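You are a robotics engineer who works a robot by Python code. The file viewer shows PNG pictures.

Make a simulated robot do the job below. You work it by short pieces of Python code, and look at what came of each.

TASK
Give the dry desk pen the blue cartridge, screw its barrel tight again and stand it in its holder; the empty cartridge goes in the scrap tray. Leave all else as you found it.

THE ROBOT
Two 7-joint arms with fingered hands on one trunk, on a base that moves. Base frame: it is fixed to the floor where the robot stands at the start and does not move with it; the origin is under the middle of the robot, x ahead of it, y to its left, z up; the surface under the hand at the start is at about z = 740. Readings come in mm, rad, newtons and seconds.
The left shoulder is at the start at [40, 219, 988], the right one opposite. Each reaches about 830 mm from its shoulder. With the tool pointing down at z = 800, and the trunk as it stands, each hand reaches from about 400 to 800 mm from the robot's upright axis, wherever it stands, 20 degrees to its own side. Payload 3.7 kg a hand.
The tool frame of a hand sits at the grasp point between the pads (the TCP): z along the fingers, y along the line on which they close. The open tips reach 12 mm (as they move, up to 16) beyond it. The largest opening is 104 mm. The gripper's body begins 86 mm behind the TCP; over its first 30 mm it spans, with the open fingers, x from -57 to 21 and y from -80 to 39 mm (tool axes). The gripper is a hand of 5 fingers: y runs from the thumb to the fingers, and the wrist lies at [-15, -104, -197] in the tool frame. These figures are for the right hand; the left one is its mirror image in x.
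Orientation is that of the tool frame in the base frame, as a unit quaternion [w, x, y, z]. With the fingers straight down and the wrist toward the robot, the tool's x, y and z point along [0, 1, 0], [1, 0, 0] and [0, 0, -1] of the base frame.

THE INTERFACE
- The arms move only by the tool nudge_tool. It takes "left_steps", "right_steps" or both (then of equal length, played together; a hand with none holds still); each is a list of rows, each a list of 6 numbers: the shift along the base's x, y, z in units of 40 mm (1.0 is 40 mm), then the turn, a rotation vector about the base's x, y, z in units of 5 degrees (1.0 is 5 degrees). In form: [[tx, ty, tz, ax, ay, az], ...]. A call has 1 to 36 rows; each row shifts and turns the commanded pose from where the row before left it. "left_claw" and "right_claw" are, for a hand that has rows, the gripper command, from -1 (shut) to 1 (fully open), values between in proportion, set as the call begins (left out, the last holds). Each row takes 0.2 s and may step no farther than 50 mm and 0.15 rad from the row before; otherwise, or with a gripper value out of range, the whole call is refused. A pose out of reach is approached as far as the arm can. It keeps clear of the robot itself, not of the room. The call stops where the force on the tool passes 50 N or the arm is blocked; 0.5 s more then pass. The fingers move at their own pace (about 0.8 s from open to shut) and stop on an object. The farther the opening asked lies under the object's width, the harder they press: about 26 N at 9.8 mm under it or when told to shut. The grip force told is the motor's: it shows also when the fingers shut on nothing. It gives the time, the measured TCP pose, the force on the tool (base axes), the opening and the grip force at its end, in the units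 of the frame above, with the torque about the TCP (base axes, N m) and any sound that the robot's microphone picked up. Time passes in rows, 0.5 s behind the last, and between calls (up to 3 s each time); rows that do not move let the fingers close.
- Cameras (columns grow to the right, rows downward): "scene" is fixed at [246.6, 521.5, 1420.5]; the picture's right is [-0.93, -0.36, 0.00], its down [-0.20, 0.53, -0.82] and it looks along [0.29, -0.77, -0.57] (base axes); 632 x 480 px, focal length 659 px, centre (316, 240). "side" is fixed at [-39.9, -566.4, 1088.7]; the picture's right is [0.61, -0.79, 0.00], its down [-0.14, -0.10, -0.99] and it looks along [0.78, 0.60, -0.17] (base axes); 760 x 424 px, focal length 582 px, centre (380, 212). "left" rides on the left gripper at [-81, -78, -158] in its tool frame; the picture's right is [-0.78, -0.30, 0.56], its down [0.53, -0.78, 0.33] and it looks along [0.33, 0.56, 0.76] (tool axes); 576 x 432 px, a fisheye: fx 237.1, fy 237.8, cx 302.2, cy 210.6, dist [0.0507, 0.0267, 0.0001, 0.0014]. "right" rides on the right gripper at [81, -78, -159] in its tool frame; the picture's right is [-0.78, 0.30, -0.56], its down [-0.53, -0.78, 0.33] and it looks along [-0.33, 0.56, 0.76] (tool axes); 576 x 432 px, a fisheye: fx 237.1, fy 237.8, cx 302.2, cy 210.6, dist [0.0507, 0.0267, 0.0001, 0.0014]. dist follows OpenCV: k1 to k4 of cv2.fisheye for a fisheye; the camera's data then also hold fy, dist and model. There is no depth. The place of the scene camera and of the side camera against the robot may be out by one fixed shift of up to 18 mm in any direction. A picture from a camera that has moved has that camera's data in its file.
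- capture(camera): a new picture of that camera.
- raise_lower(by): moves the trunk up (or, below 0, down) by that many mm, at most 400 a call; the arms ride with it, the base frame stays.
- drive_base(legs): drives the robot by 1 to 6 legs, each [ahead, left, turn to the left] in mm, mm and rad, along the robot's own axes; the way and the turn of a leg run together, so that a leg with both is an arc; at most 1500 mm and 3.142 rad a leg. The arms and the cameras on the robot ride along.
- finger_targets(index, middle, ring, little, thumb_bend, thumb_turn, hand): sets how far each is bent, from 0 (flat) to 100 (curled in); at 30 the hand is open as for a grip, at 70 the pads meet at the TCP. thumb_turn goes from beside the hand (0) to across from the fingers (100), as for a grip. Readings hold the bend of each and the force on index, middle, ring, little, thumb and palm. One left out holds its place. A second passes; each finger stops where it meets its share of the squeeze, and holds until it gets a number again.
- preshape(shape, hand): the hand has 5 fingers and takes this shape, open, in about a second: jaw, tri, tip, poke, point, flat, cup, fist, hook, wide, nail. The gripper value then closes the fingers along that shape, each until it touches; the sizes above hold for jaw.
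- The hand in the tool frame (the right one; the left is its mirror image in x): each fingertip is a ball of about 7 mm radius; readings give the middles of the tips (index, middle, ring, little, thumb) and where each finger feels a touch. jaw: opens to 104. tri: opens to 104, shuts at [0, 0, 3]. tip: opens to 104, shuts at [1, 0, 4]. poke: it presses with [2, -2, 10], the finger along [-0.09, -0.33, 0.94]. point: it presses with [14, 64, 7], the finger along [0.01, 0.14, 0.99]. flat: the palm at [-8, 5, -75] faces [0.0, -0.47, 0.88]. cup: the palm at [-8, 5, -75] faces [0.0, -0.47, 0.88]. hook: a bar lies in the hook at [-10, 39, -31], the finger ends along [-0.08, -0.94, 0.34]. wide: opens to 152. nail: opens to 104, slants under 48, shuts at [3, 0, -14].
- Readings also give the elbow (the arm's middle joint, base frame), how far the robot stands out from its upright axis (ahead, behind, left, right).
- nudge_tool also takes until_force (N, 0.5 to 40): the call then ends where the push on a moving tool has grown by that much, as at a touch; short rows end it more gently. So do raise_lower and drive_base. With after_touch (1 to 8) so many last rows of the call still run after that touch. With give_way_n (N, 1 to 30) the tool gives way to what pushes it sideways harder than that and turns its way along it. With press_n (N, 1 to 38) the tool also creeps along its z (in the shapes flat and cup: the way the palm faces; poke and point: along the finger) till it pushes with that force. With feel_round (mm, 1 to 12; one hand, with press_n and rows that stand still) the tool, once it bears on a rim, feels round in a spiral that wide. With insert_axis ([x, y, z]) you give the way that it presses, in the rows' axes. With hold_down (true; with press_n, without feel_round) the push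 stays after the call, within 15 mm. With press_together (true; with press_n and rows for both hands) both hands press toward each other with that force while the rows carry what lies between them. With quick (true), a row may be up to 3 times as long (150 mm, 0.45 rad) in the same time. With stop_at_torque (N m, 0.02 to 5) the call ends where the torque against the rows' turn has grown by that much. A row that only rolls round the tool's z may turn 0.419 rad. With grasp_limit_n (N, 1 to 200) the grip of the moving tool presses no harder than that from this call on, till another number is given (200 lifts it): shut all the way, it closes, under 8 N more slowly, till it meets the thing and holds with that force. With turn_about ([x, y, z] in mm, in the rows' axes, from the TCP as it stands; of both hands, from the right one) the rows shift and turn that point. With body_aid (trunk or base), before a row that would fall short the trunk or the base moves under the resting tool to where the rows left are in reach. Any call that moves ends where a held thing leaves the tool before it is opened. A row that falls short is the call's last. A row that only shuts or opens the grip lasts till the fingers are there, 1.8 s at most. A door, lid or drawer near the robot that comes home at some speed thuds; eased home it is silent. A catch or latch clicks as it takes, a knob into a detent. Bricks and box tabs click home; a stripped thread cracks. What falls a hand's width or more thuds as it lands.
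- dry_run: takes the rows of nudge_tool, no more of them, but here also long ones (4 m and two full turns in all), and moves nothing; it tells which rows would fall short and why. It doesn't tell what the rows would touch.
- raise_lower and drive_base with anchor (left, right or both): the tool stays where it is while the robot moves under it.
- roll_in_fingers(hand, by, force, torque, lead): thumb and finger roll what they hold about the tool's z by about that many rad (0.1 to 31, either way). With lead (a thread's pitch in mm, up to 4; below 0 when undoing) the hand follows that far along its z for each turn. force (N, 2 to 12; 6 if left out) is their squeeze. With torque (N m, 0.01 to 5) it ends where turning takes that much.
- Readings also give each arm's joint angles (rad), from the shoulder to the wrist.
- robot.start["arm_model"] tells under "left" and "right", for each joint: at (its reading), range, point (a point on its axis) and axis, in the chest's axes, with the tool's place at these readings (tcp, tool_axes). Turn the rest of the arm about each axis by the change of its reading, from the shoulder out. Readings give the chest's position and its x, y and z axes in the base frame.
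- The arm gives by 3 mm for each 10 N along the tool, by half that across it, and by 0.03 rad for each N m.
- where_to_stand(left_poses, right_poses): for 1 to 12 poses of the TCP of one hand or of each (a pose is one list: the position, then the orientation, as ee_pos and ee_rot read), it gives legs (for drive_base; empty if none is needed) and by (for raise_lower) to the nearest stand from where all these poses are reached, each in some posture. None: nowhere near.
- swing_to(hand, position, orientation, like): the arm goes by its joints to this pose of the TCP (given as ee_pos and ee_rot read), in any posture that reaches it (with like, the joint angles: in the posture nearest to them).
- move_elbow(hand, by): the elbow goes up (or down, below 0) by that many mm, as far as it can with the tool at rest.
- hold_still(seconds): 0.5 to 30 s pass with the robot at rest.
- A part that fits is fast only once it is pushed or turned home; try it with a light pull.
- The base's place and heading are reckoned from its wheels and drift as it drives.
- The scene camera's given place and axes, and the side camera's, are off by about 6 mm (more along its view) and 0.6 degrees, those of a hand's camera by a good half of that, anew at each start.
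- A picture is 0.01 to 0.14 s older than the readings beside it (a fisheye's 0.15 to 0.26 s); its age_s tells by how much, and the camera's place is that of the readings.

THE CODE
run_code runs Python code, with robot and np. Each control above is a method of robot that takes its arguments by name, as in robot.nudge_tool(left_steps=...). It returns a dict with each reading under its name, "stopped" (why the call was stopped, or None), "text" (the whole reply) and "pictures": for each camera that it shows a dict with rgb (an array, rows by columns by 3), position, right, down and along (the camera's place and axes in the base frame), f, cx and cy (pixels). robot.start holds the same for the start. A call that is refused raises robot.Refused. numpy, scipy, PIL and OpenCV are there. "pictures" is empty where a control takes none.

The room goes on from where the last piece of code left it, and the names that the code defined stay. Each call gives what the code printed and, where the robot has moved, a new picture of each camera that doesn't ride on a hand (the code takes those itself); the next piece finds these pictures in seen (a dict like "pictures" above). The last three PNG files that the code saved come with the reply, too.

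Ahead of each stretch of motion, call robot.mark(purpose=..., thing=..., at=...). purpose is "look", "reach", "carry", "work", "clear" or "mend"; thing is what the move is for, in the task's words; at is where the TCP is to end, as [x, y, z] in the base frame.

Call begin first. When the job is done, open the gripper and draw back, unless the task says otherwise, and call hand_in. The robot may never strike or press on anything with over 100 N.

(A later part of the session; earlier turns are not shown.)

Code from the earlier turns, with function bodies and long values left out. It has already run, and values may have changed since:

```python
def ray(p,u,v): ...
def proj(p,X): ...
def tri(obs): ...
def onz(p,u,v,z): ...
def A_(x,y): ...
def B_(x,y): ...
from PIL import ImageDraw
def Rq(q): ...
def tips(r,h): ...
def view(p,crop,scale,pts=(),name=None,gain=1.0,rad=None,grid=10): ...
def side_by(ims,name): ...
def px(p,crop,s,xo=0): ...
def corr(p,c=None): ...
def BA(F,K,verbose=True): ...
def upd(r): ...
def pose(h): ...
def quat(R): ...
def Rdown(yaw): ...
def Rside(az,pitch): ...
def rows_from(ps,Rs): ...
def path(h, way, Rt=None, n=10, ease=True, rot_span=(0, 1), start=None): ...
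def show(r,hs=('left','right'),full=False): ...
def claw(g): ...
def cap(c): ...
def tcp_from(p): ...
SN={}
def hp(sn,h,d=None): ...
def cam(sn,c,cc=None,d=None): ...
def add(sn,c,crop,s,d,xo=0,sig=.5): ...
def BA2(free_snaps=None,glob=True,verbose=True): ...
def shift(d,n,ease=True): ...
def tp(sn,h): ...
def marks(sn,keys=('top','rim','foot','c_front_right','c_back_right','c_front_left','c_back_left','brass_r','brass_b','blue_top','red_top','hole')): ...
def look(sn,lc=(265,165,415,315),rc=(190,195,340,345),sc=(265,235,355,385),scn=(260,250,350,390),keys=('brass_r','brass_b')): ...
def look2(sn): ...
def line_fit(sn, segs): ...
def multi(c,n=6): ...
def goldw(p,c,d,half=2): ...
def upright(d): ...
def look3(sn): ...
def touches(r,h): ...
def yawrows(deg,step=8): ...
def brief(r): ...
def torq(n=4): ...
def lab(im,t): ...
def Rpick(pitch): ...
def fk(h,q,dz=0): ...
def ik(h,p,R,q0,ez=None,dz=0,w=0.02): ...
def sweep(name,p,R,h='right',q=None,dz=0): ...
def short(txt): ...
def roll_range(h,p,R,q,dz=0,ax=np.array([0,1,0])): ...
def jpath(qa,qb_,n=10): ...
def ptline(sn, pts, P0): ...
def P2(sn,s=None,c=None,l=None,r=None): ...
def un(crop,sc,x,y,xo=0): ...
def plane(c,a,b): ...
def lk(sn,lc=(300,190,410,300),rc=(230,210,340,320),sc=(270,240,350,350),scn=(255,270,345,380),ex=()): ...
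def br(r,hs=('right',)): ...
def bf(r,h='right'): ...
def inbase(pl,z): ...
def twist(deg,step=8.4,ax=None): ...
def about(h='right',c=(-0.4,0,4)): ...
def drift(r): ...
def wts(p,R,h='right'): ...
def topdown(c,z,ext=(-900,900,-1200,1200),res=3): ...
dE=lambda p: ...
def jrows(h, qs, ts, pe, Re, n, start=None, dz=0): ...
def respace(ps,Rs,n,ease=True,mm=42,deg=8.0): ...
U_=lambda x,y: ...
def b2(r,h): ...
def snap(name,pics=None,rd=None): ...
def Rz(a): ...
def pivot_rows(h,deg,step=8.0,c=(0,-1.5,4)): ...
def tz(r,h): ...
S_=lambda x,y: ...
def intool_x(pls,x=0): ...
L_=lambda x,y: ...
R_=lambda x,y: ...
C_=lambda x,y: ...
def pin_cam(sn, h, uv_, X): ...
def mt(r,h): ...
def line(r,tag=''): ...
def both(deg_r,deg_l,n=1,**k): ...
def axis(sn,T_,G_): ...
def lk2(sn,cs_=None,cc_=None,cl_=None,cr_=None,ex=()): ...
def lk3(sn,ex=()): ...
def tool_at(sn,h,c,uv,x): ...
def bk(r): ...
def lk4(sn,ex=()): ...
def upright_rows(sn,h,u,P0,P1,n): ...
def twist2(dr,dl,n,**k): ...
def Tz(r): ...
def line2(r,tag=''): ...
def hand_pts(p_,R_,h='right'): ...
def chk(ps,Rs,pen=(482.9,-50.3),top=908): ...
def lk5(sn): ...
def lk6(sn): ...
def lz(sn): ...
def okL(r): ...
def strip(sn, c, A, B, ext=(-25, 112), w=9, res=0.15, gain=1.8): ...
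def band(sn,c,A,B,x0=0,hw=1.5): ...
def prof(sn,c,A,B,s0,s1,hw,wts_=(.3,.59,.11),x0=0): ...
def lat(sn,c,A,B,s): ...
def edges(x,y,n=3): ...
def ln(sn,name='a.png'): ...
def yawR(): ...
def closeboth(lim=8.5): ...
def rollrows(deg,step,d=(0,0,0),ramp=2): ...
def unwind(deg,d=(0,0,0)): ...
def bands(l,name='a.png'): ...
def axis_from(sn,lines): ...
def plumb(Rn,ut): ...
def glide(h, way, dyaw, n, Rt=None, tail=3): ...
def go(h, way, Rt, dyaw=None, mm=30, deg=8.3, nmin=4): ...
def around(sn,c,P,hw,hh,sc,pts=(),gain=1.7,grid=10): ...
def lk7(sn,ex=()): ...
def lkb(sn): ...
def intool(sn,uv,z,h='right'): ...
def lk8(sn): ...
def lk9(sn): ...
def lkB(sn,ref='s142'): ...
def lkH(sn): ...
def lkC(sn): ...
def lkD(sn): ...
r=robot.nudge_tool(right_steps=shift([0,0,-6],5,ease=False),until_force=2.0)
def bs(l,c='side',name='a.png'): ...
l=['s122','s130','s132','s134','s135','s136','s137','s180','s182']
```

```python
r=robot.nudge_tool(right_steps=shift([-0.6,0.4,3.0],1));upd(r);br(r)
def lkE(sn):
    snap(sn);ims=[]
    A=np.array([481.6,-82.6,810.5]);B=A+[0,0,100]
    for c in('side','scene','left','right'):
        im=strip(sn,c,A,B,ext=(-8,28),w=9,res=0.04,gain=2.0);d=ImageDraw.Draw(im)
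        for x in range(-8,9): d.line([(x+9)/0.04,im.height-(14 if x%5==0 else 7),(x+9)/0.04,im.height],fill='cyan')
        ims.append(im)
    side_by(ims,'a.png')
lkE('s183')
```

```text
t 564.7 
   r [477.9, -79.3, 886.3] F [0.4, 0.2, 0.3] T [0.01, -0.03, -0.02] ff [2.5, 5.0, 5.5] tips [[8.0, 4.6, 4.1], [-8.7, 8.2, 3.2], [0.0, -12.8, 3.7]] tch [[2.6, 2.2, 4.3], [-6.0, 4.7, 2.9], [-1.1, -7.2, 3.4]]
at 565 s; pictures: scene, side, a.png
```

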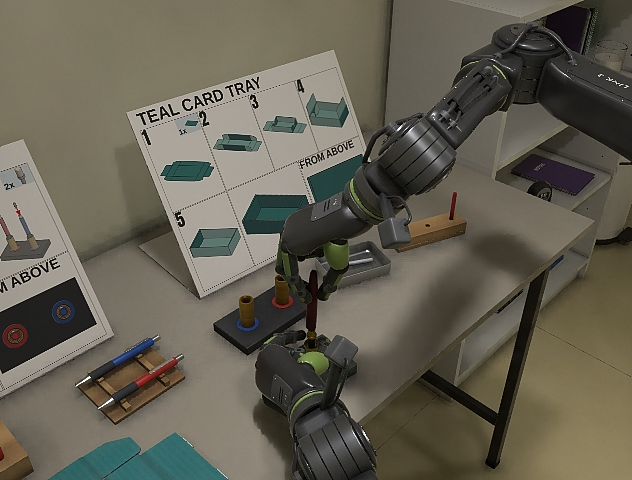

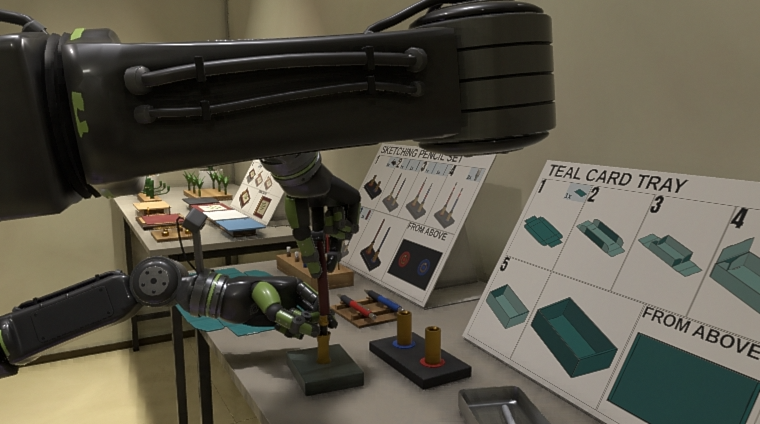

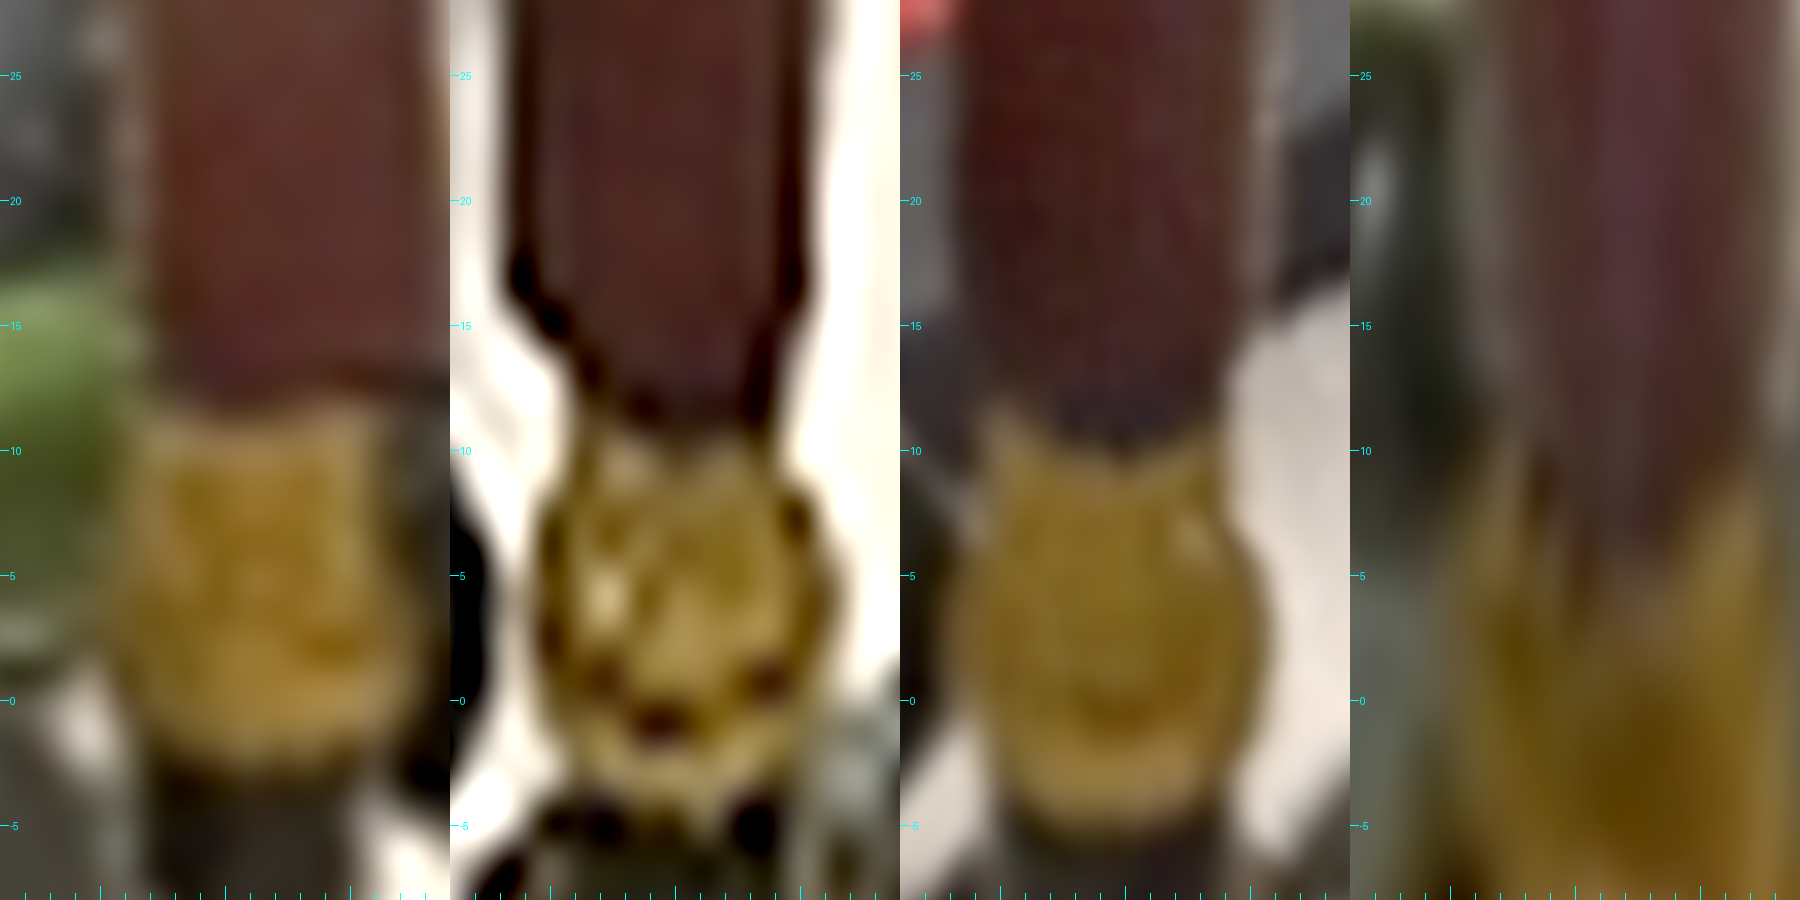

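```python
r=robot.nudge_tool(right_steps=[[0,0,0,0.8/5,1.4/5,0]]);upd(r);br(r)
lkE('s184')
```

```text
t 565.2 
   r [478.3, -79.5, 886.2] F [-0.6, 0.0, 0.1] T [0.0, -0.04, 0.01] ff [2.5, 5.0, 5.4] tips [[8.2, 6.1, 3.9], [-8.7, 8.2, 3.2], [0.0, -12.8, 3.7]] tch [[4.4, 3.4, 4.0], [-5.9, 4.7, 3.3], [-0.8, -6.9, 3.4]]
at 565 s; pictures: scene, side, a.png
```

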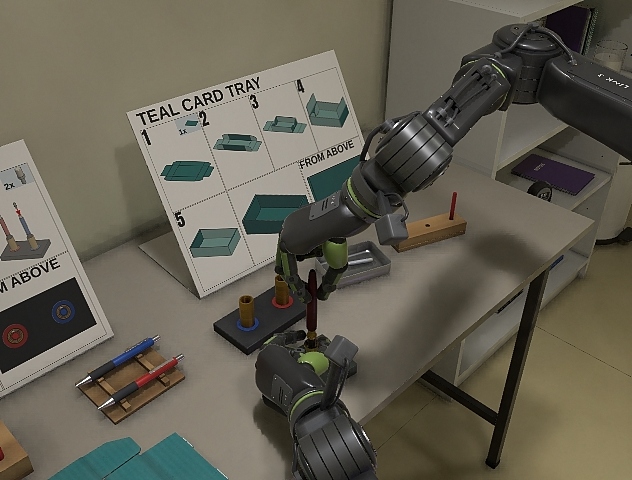

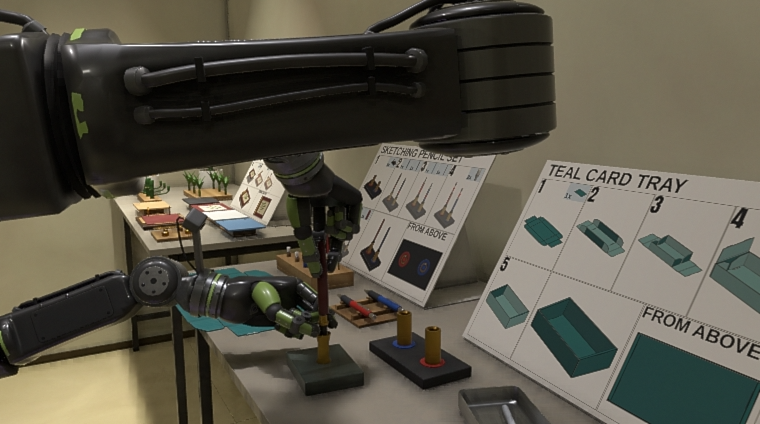

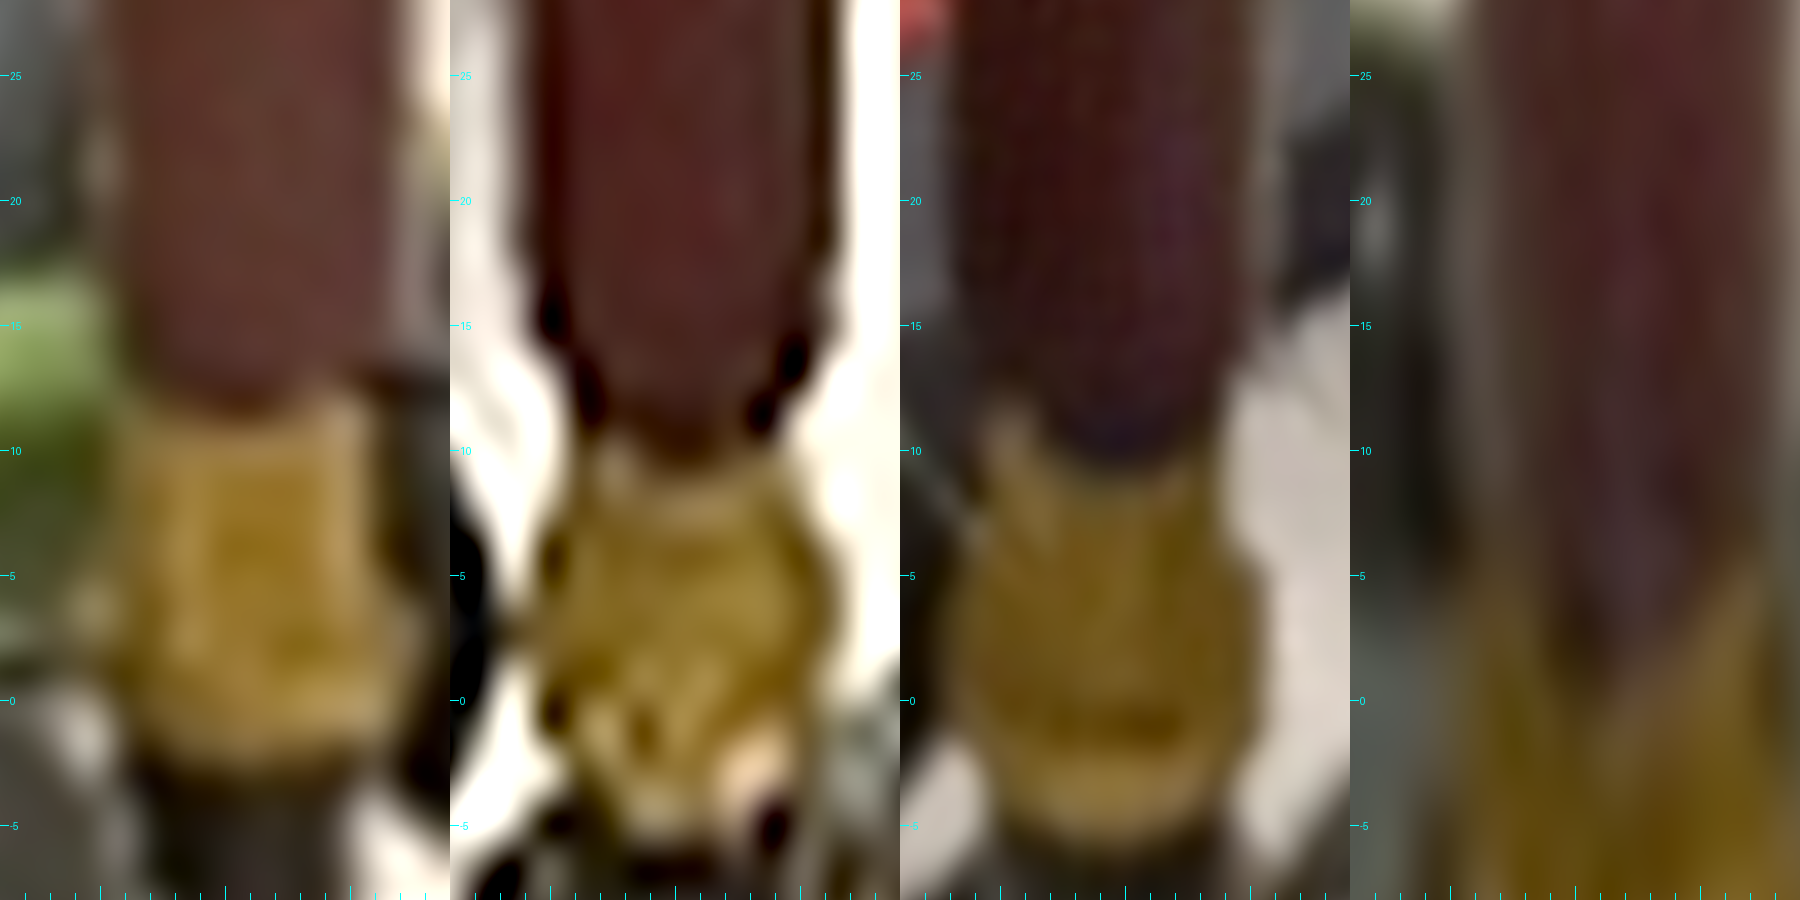

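```python
r=robot.nudge_tool(right_steps=shift([0,0,-8],6,ease=False),until_force=2.0);upd(r);br(r)
lkE('s185')
```

```text
t 566.6 
   r [478.8, -78.8, 881.8] F [0.7, -0.2, 0.9] T [-0.03, -0.03, -0.04] ff [2.6, 5.0, 5.5] tips [[8.2, 6.1, 3.9], [-8.7, 8.2, 3.2], [0.0, -12.8, 3.7]] tch [[4.5, 2.9, 4.1], [-6.0, 4.6, 3.8], [-0.9, -6.7, 3.6]]
at 567 s; pictures: scene, side, a.png
```

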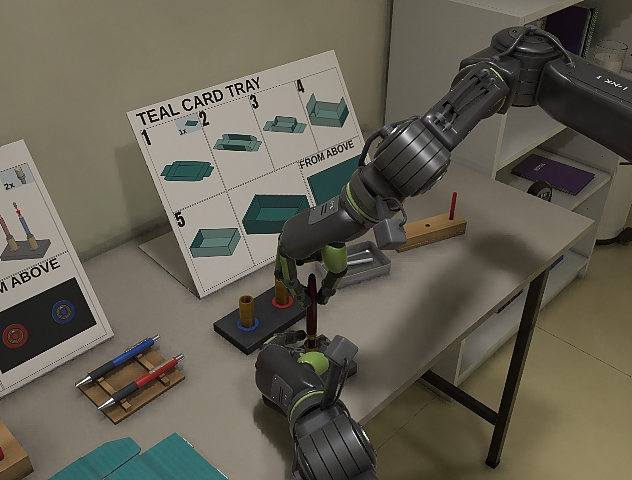

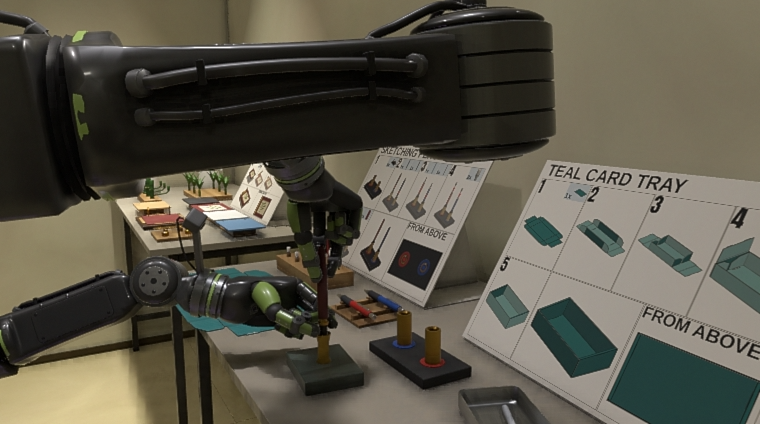

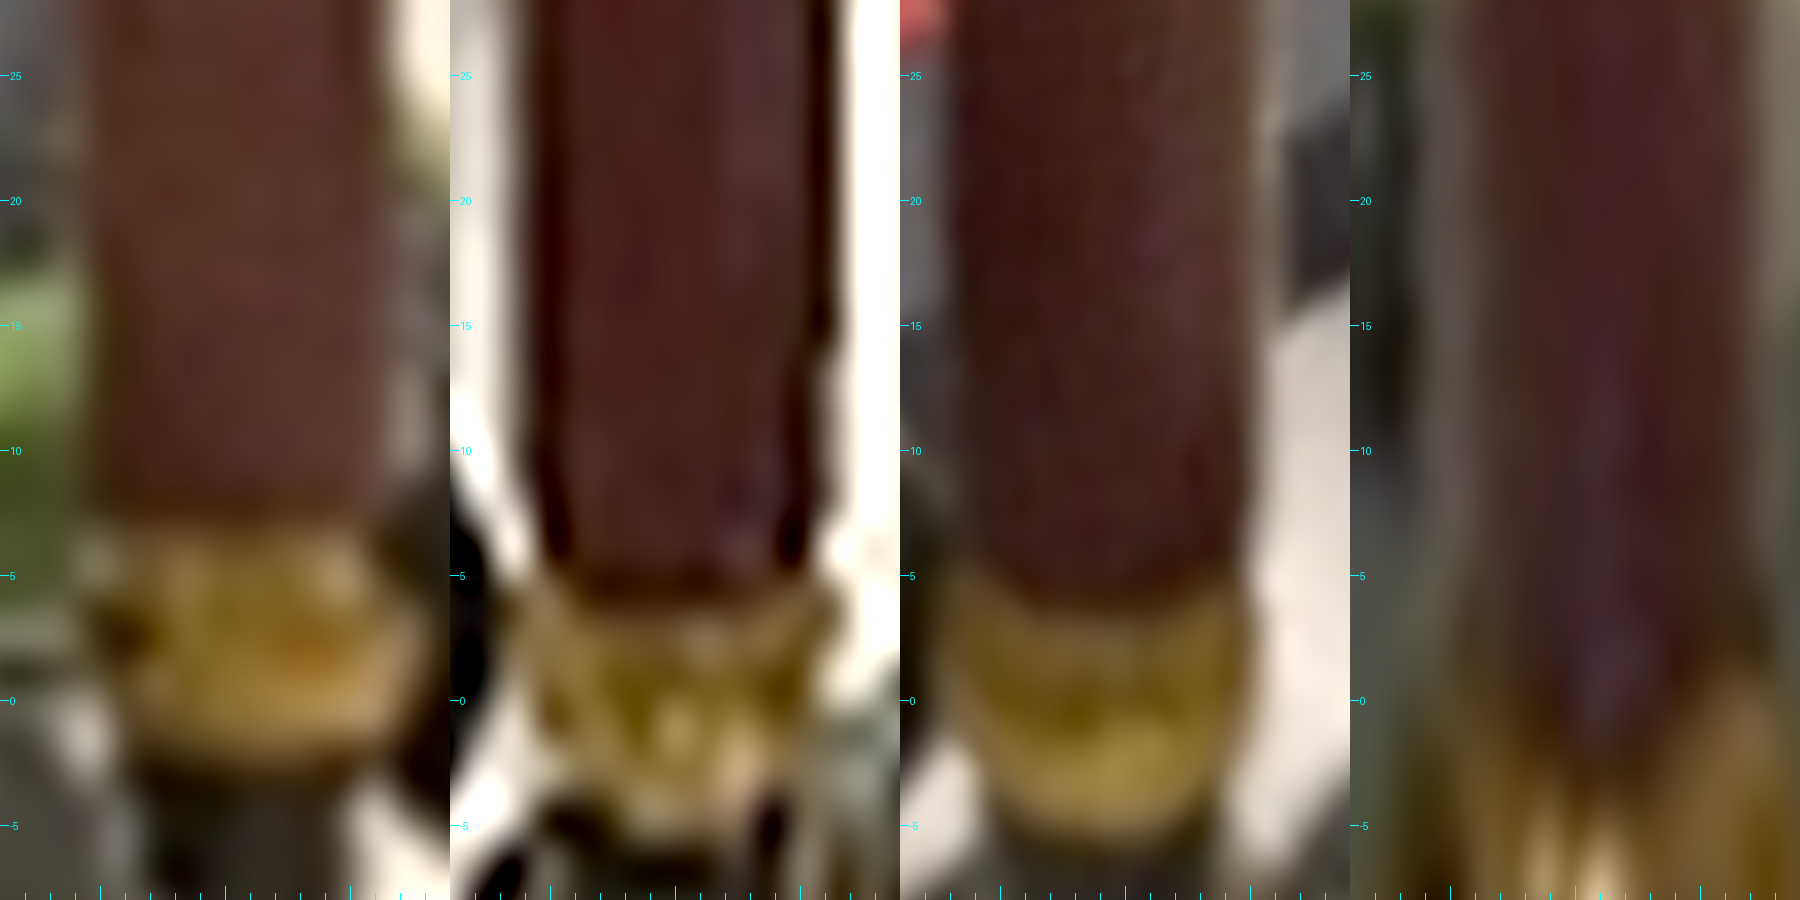

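```python
robot.mark(purpose='work',thing='barrel',at=[479.5,-80,880])
r=robot.nudge_tool(left_steps=[[0]*6]*3,left_claw=-1,grasp_limit_n=8.5);upd(r);br(r,('left','right'));print(okL(r))
lk6('s186');print((pose('right')[1]*Rdown(15).inv()).as_rotvec(degrees=True),yawR())
```

```text
t 568.5 
   l [480.6, -77.8, 807.4] F [0.61, 0.16, 0.2] T [0.02, 0.02, 0.03] ff [9.0, 0.1, 7.8] tips [[-0.9, 9.6, 4.0], [7.9, -3.2, -57.5], [0.2, -12.1, 3.3]] tch [[-2.1, 4.5, 3.8], [-0.8, -6.4, 2.6]]
   r [478.7, -79.0, 881.6] F [-0.33, 0.11, 0.69] T [-0.03, -0.01, 0.02] ff [2.1, 5.3, 5.6] tips [[8.9, 4.7, 2.9], [-8.7, 8.2, 3.2], [0.0, -12.8, 3.7]] tch [[4.5, 3.2, 3.0], [-4.7, 5.1, 3.5], [-0.7, -7.2, 2.9]]
True
[-3.29647132 -1.66016405  0.20528822] 15.228822736235168
at 568 s; pictures: scene, side, b.png, c.png
```

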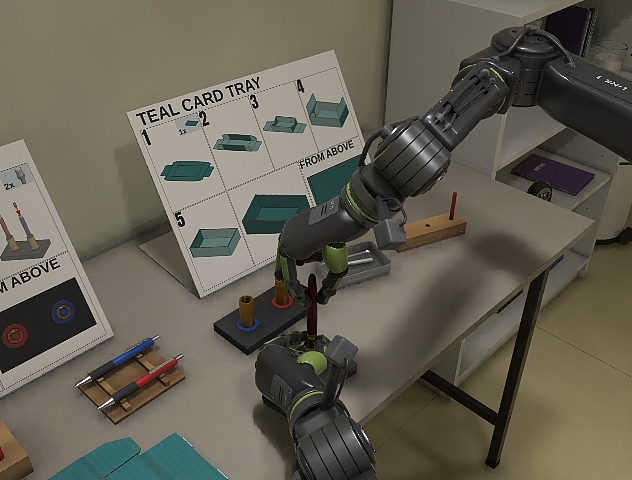

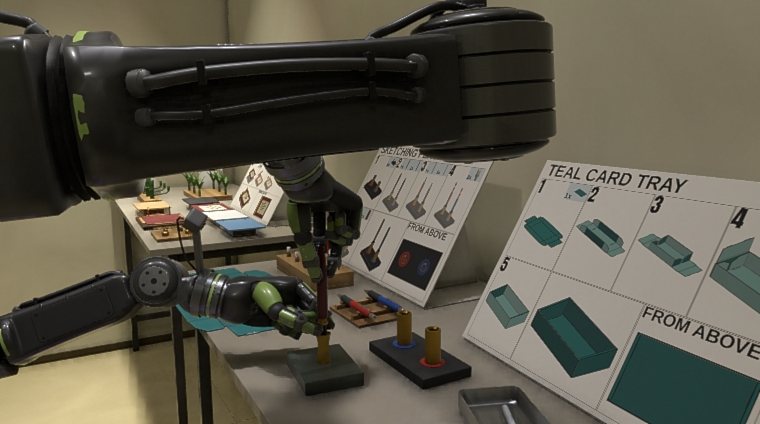

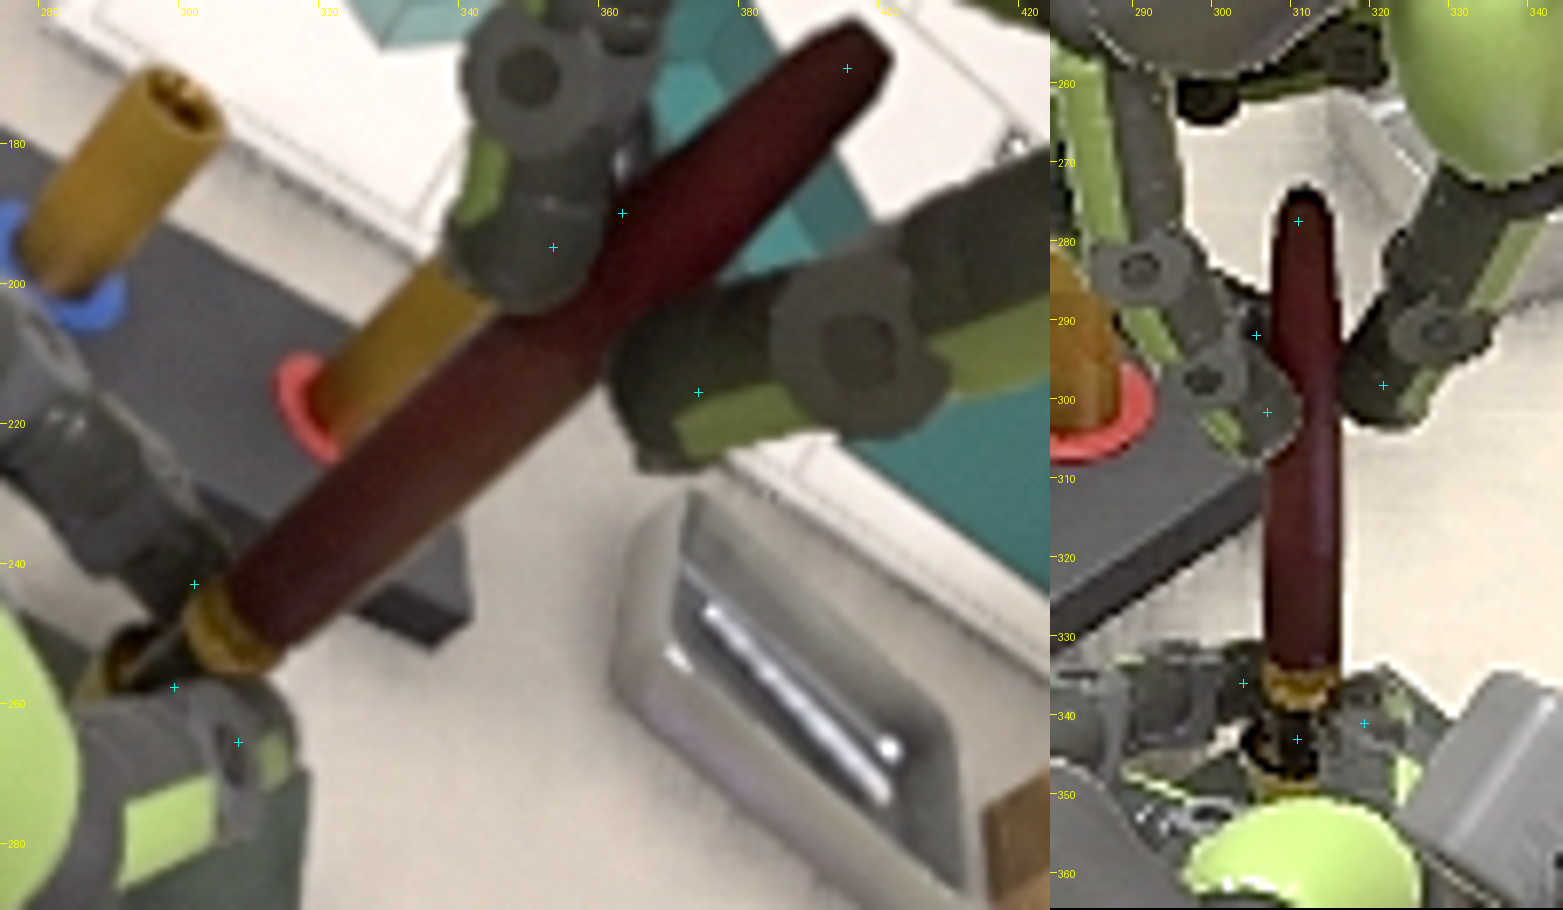

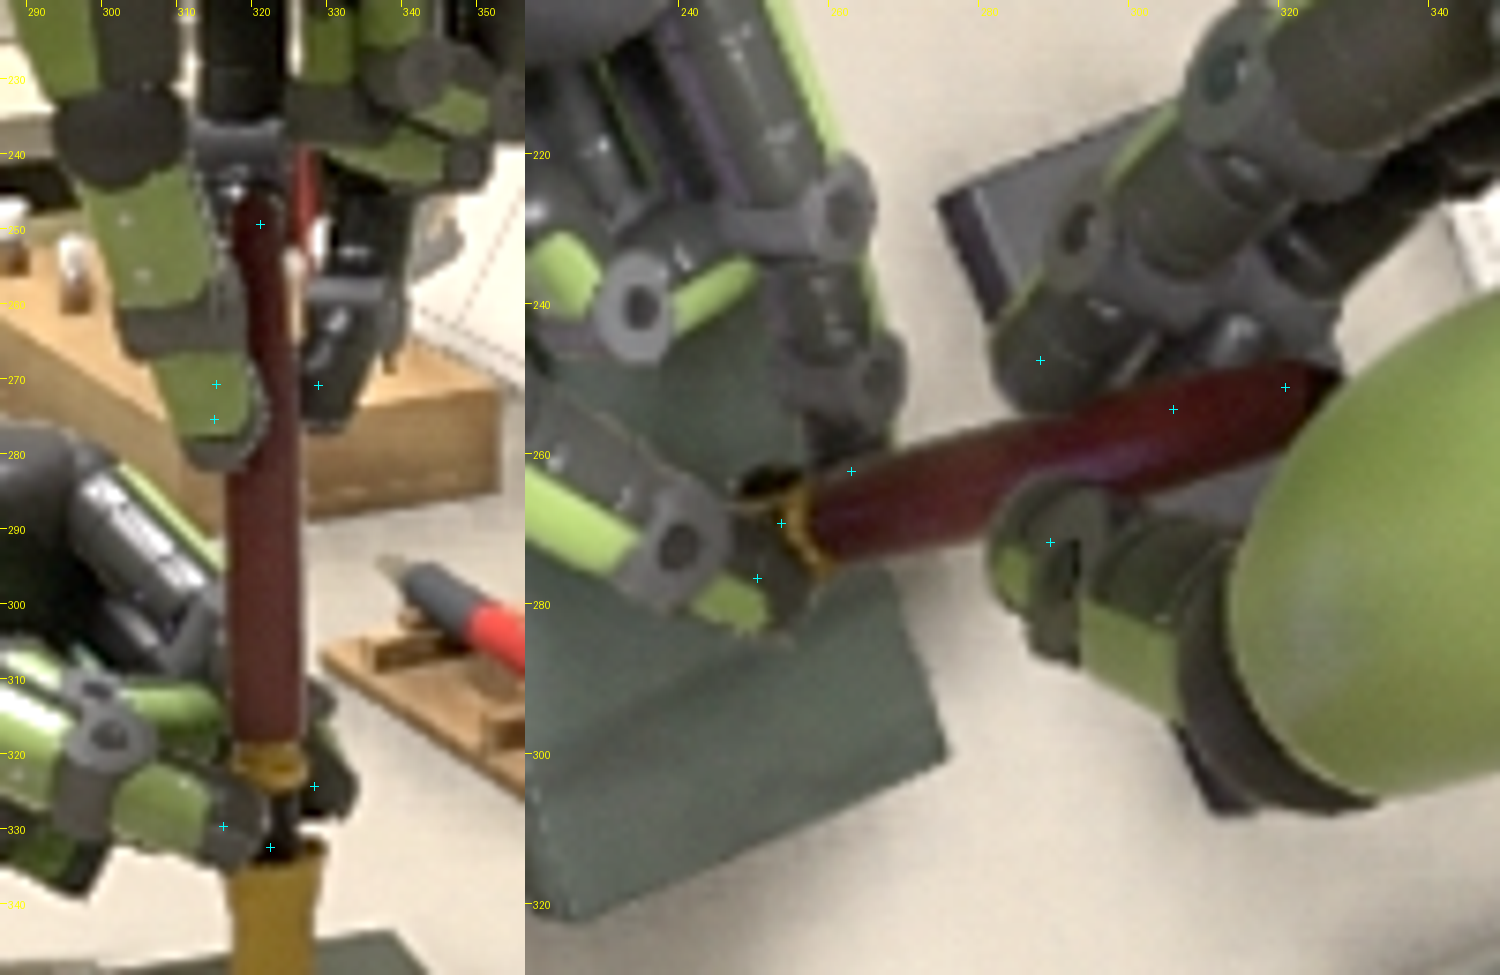

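```python
p=pose('right')[0]
rows=go('right',[p+[0.6,-0.8,-1.3]],Rdown(-95),dyaw=-110.2,deg=8.4);print(len(rows),robot.dry_run(right_steps=rows)['text'][:80])
r=robot.nudge_tool(right_steps=rows);upd(r);br(r,('left','right'));print(yawR())
lk6('s187');bs(['s122','s185','s186','s187'],'side','a.png')
```

```text
17 every row is in reach
right fingertips at the last pose, as now bent (base frame
t 572.4 
   l [479.9, -76.6, 806.8] F [-0.3, 0.6, 0.3] T [0.0, -0.01, 0.04] ff [8.9, 0.0, 8.6] tips [[-0.9, 9.6, 4.0], [8.5, -2.5, -58.7], [-0.2, -10.7, 2.2]] tch [[-2.2, 4.0, 3.8], [-0.9, -6.1, 3.4]]
   r [479.4, -81.2, 879.9] F [-0.7, -0.3, 4.2] T [-0.01, 0.01, -0.03] ff [3.8, 8.0, 8.1] tips [[7.8, 6.4, 4.0], [-8.7, 8.2, 3.2], [0.0, -12.8, 3.7]] tch [[3.7, 3.1, 4.1], [-5.2, 5.2, 6.1], [-0.8, -6.8, 3.1]]
-95.27287789596613
at 572 s; pictures: scene, side, b.png, c.png, a.png
```

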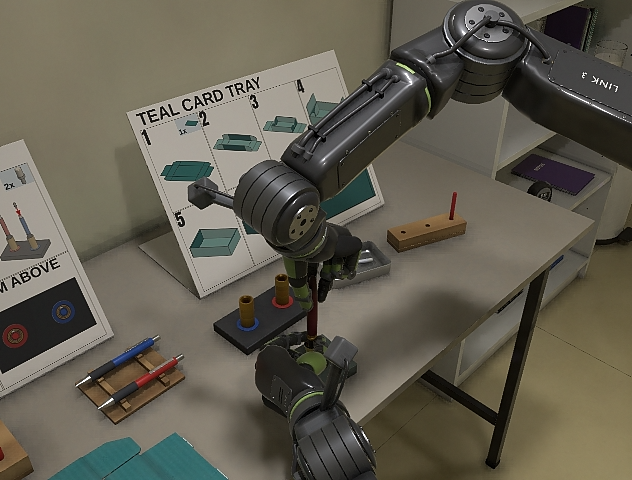

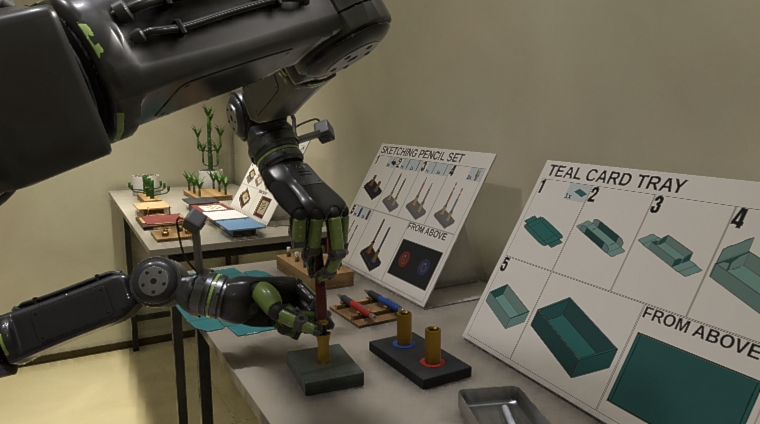

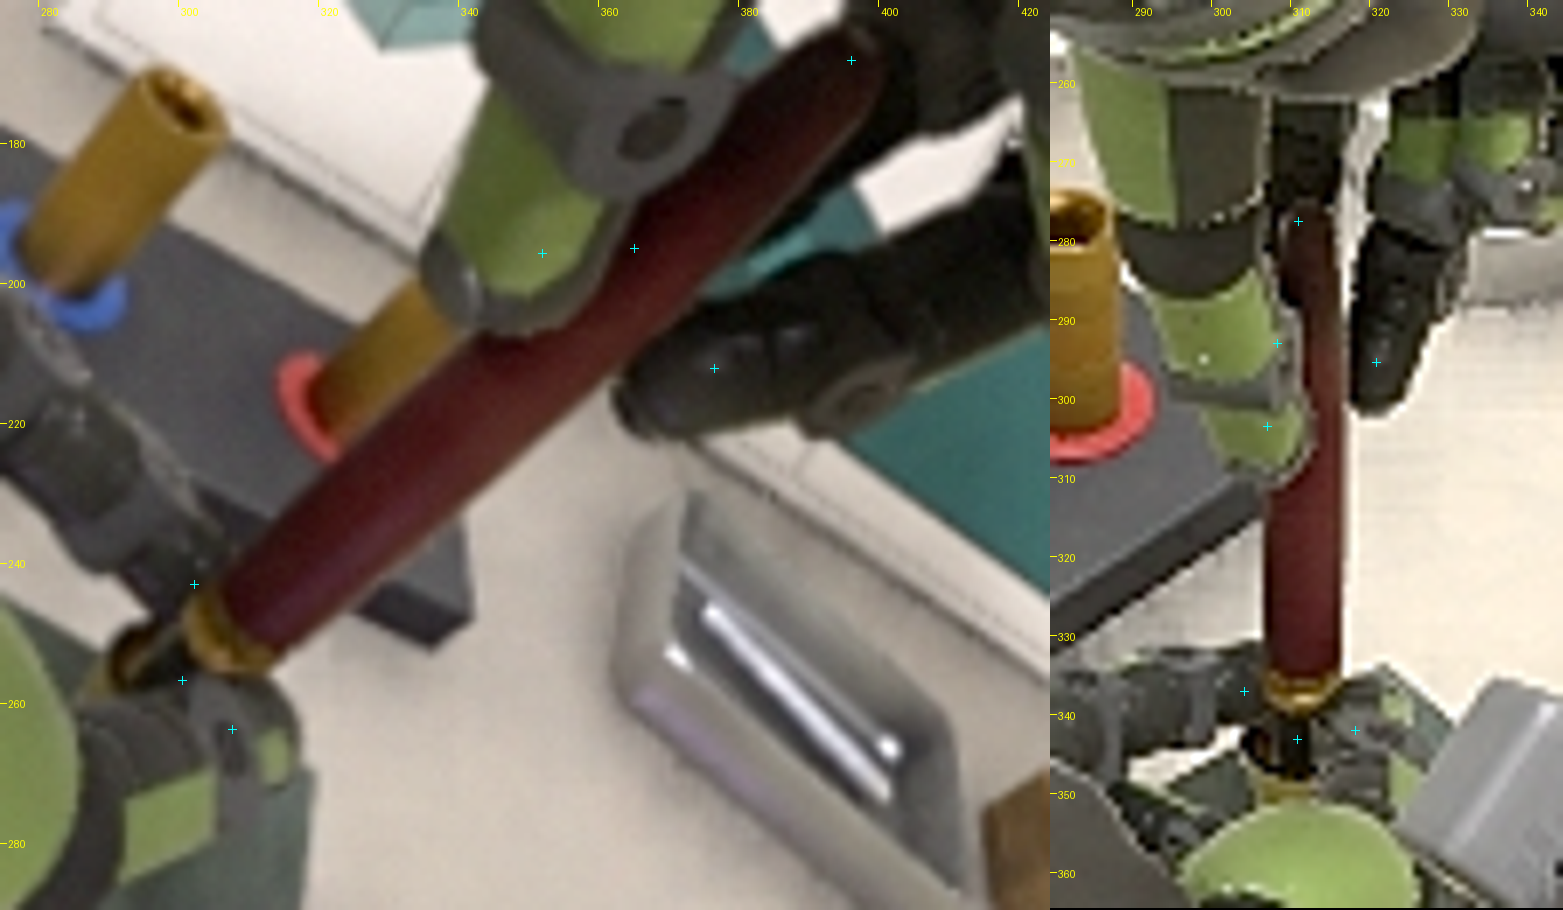

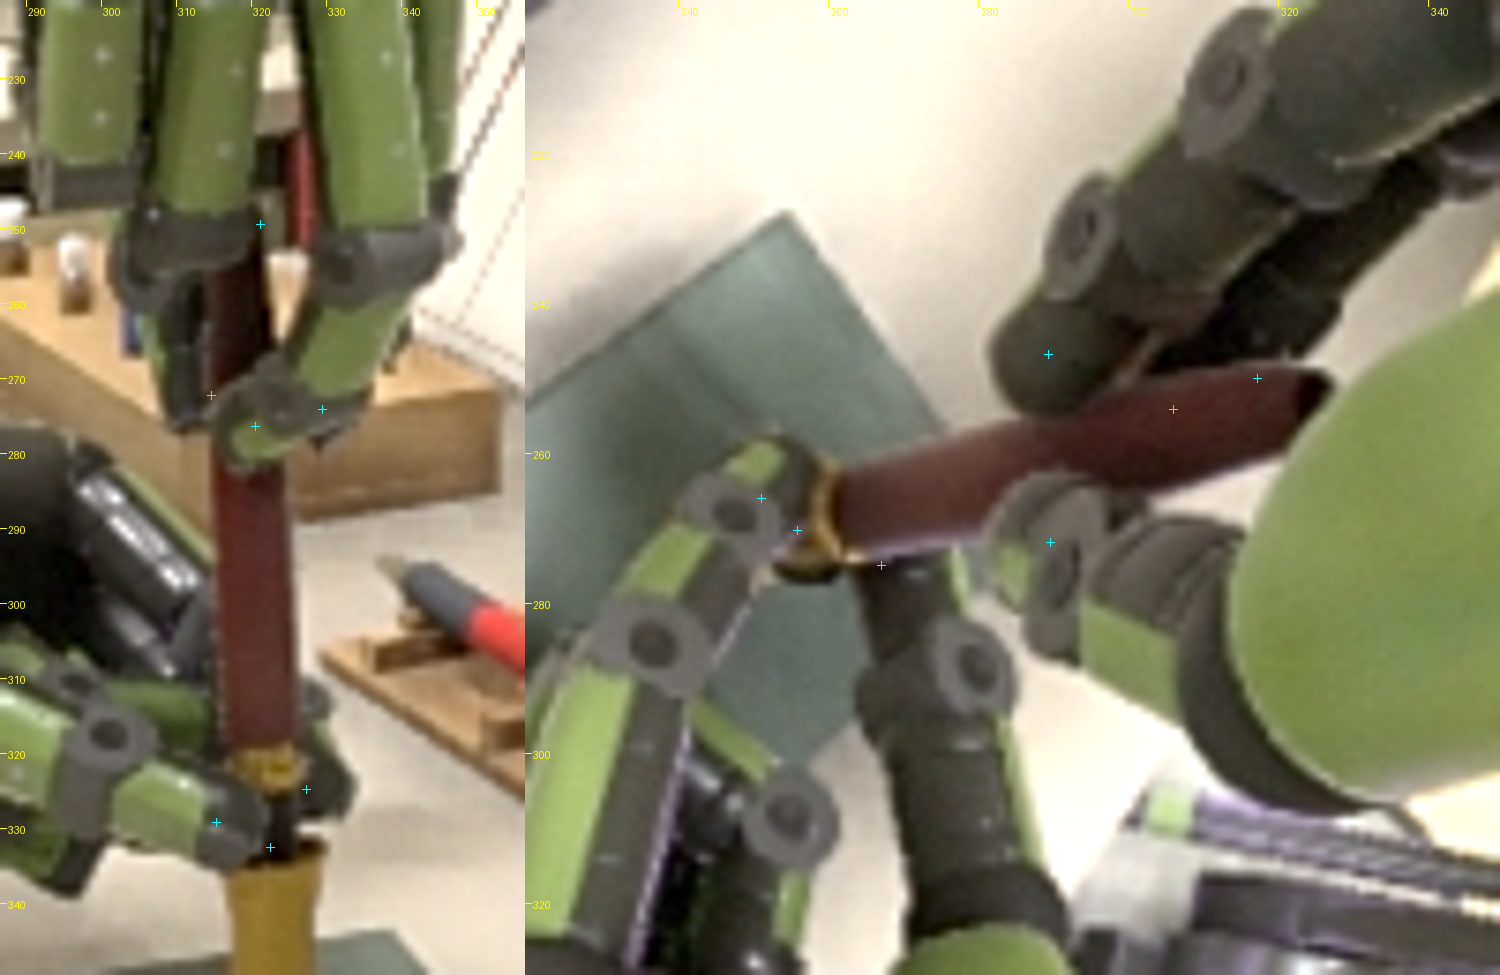

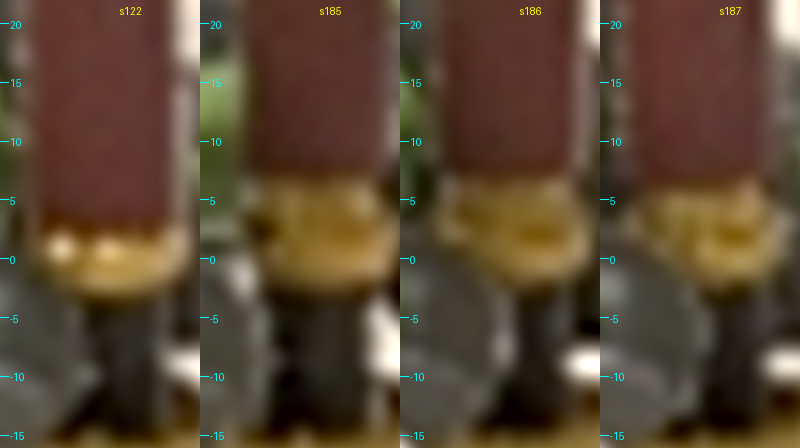

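```python
r=unwind(271,(0.8,-0.6,1.2));print(yawR())
lk6('s188')
```

```text
t 578.1 
   l [479.9, -76.9, 807.2] F [0.4, -0.2, -0.2] T [0.02, 0.05, -0.03] ff [0.0, 0.0, 0.0] tips [[-0.7, 15.2, 4.9], [8.6, -4.2, -46.0], [0.4, -17.4, 2.9]] tch []
   r [481.2, -80.2, 879.8] F [0.3, -0.1, -0.2] T [-0.01, -0.01, 0.01] ff [0.1, 0.0, 0.0] tips [[7.5, 21.0, 4.4], [-8.6, 20.5, 3.1], [-0.1, -21.3, 2.8]] tch []
175.86580183078274
at 578 s; pictures: scene, side, b.png, c.png
```

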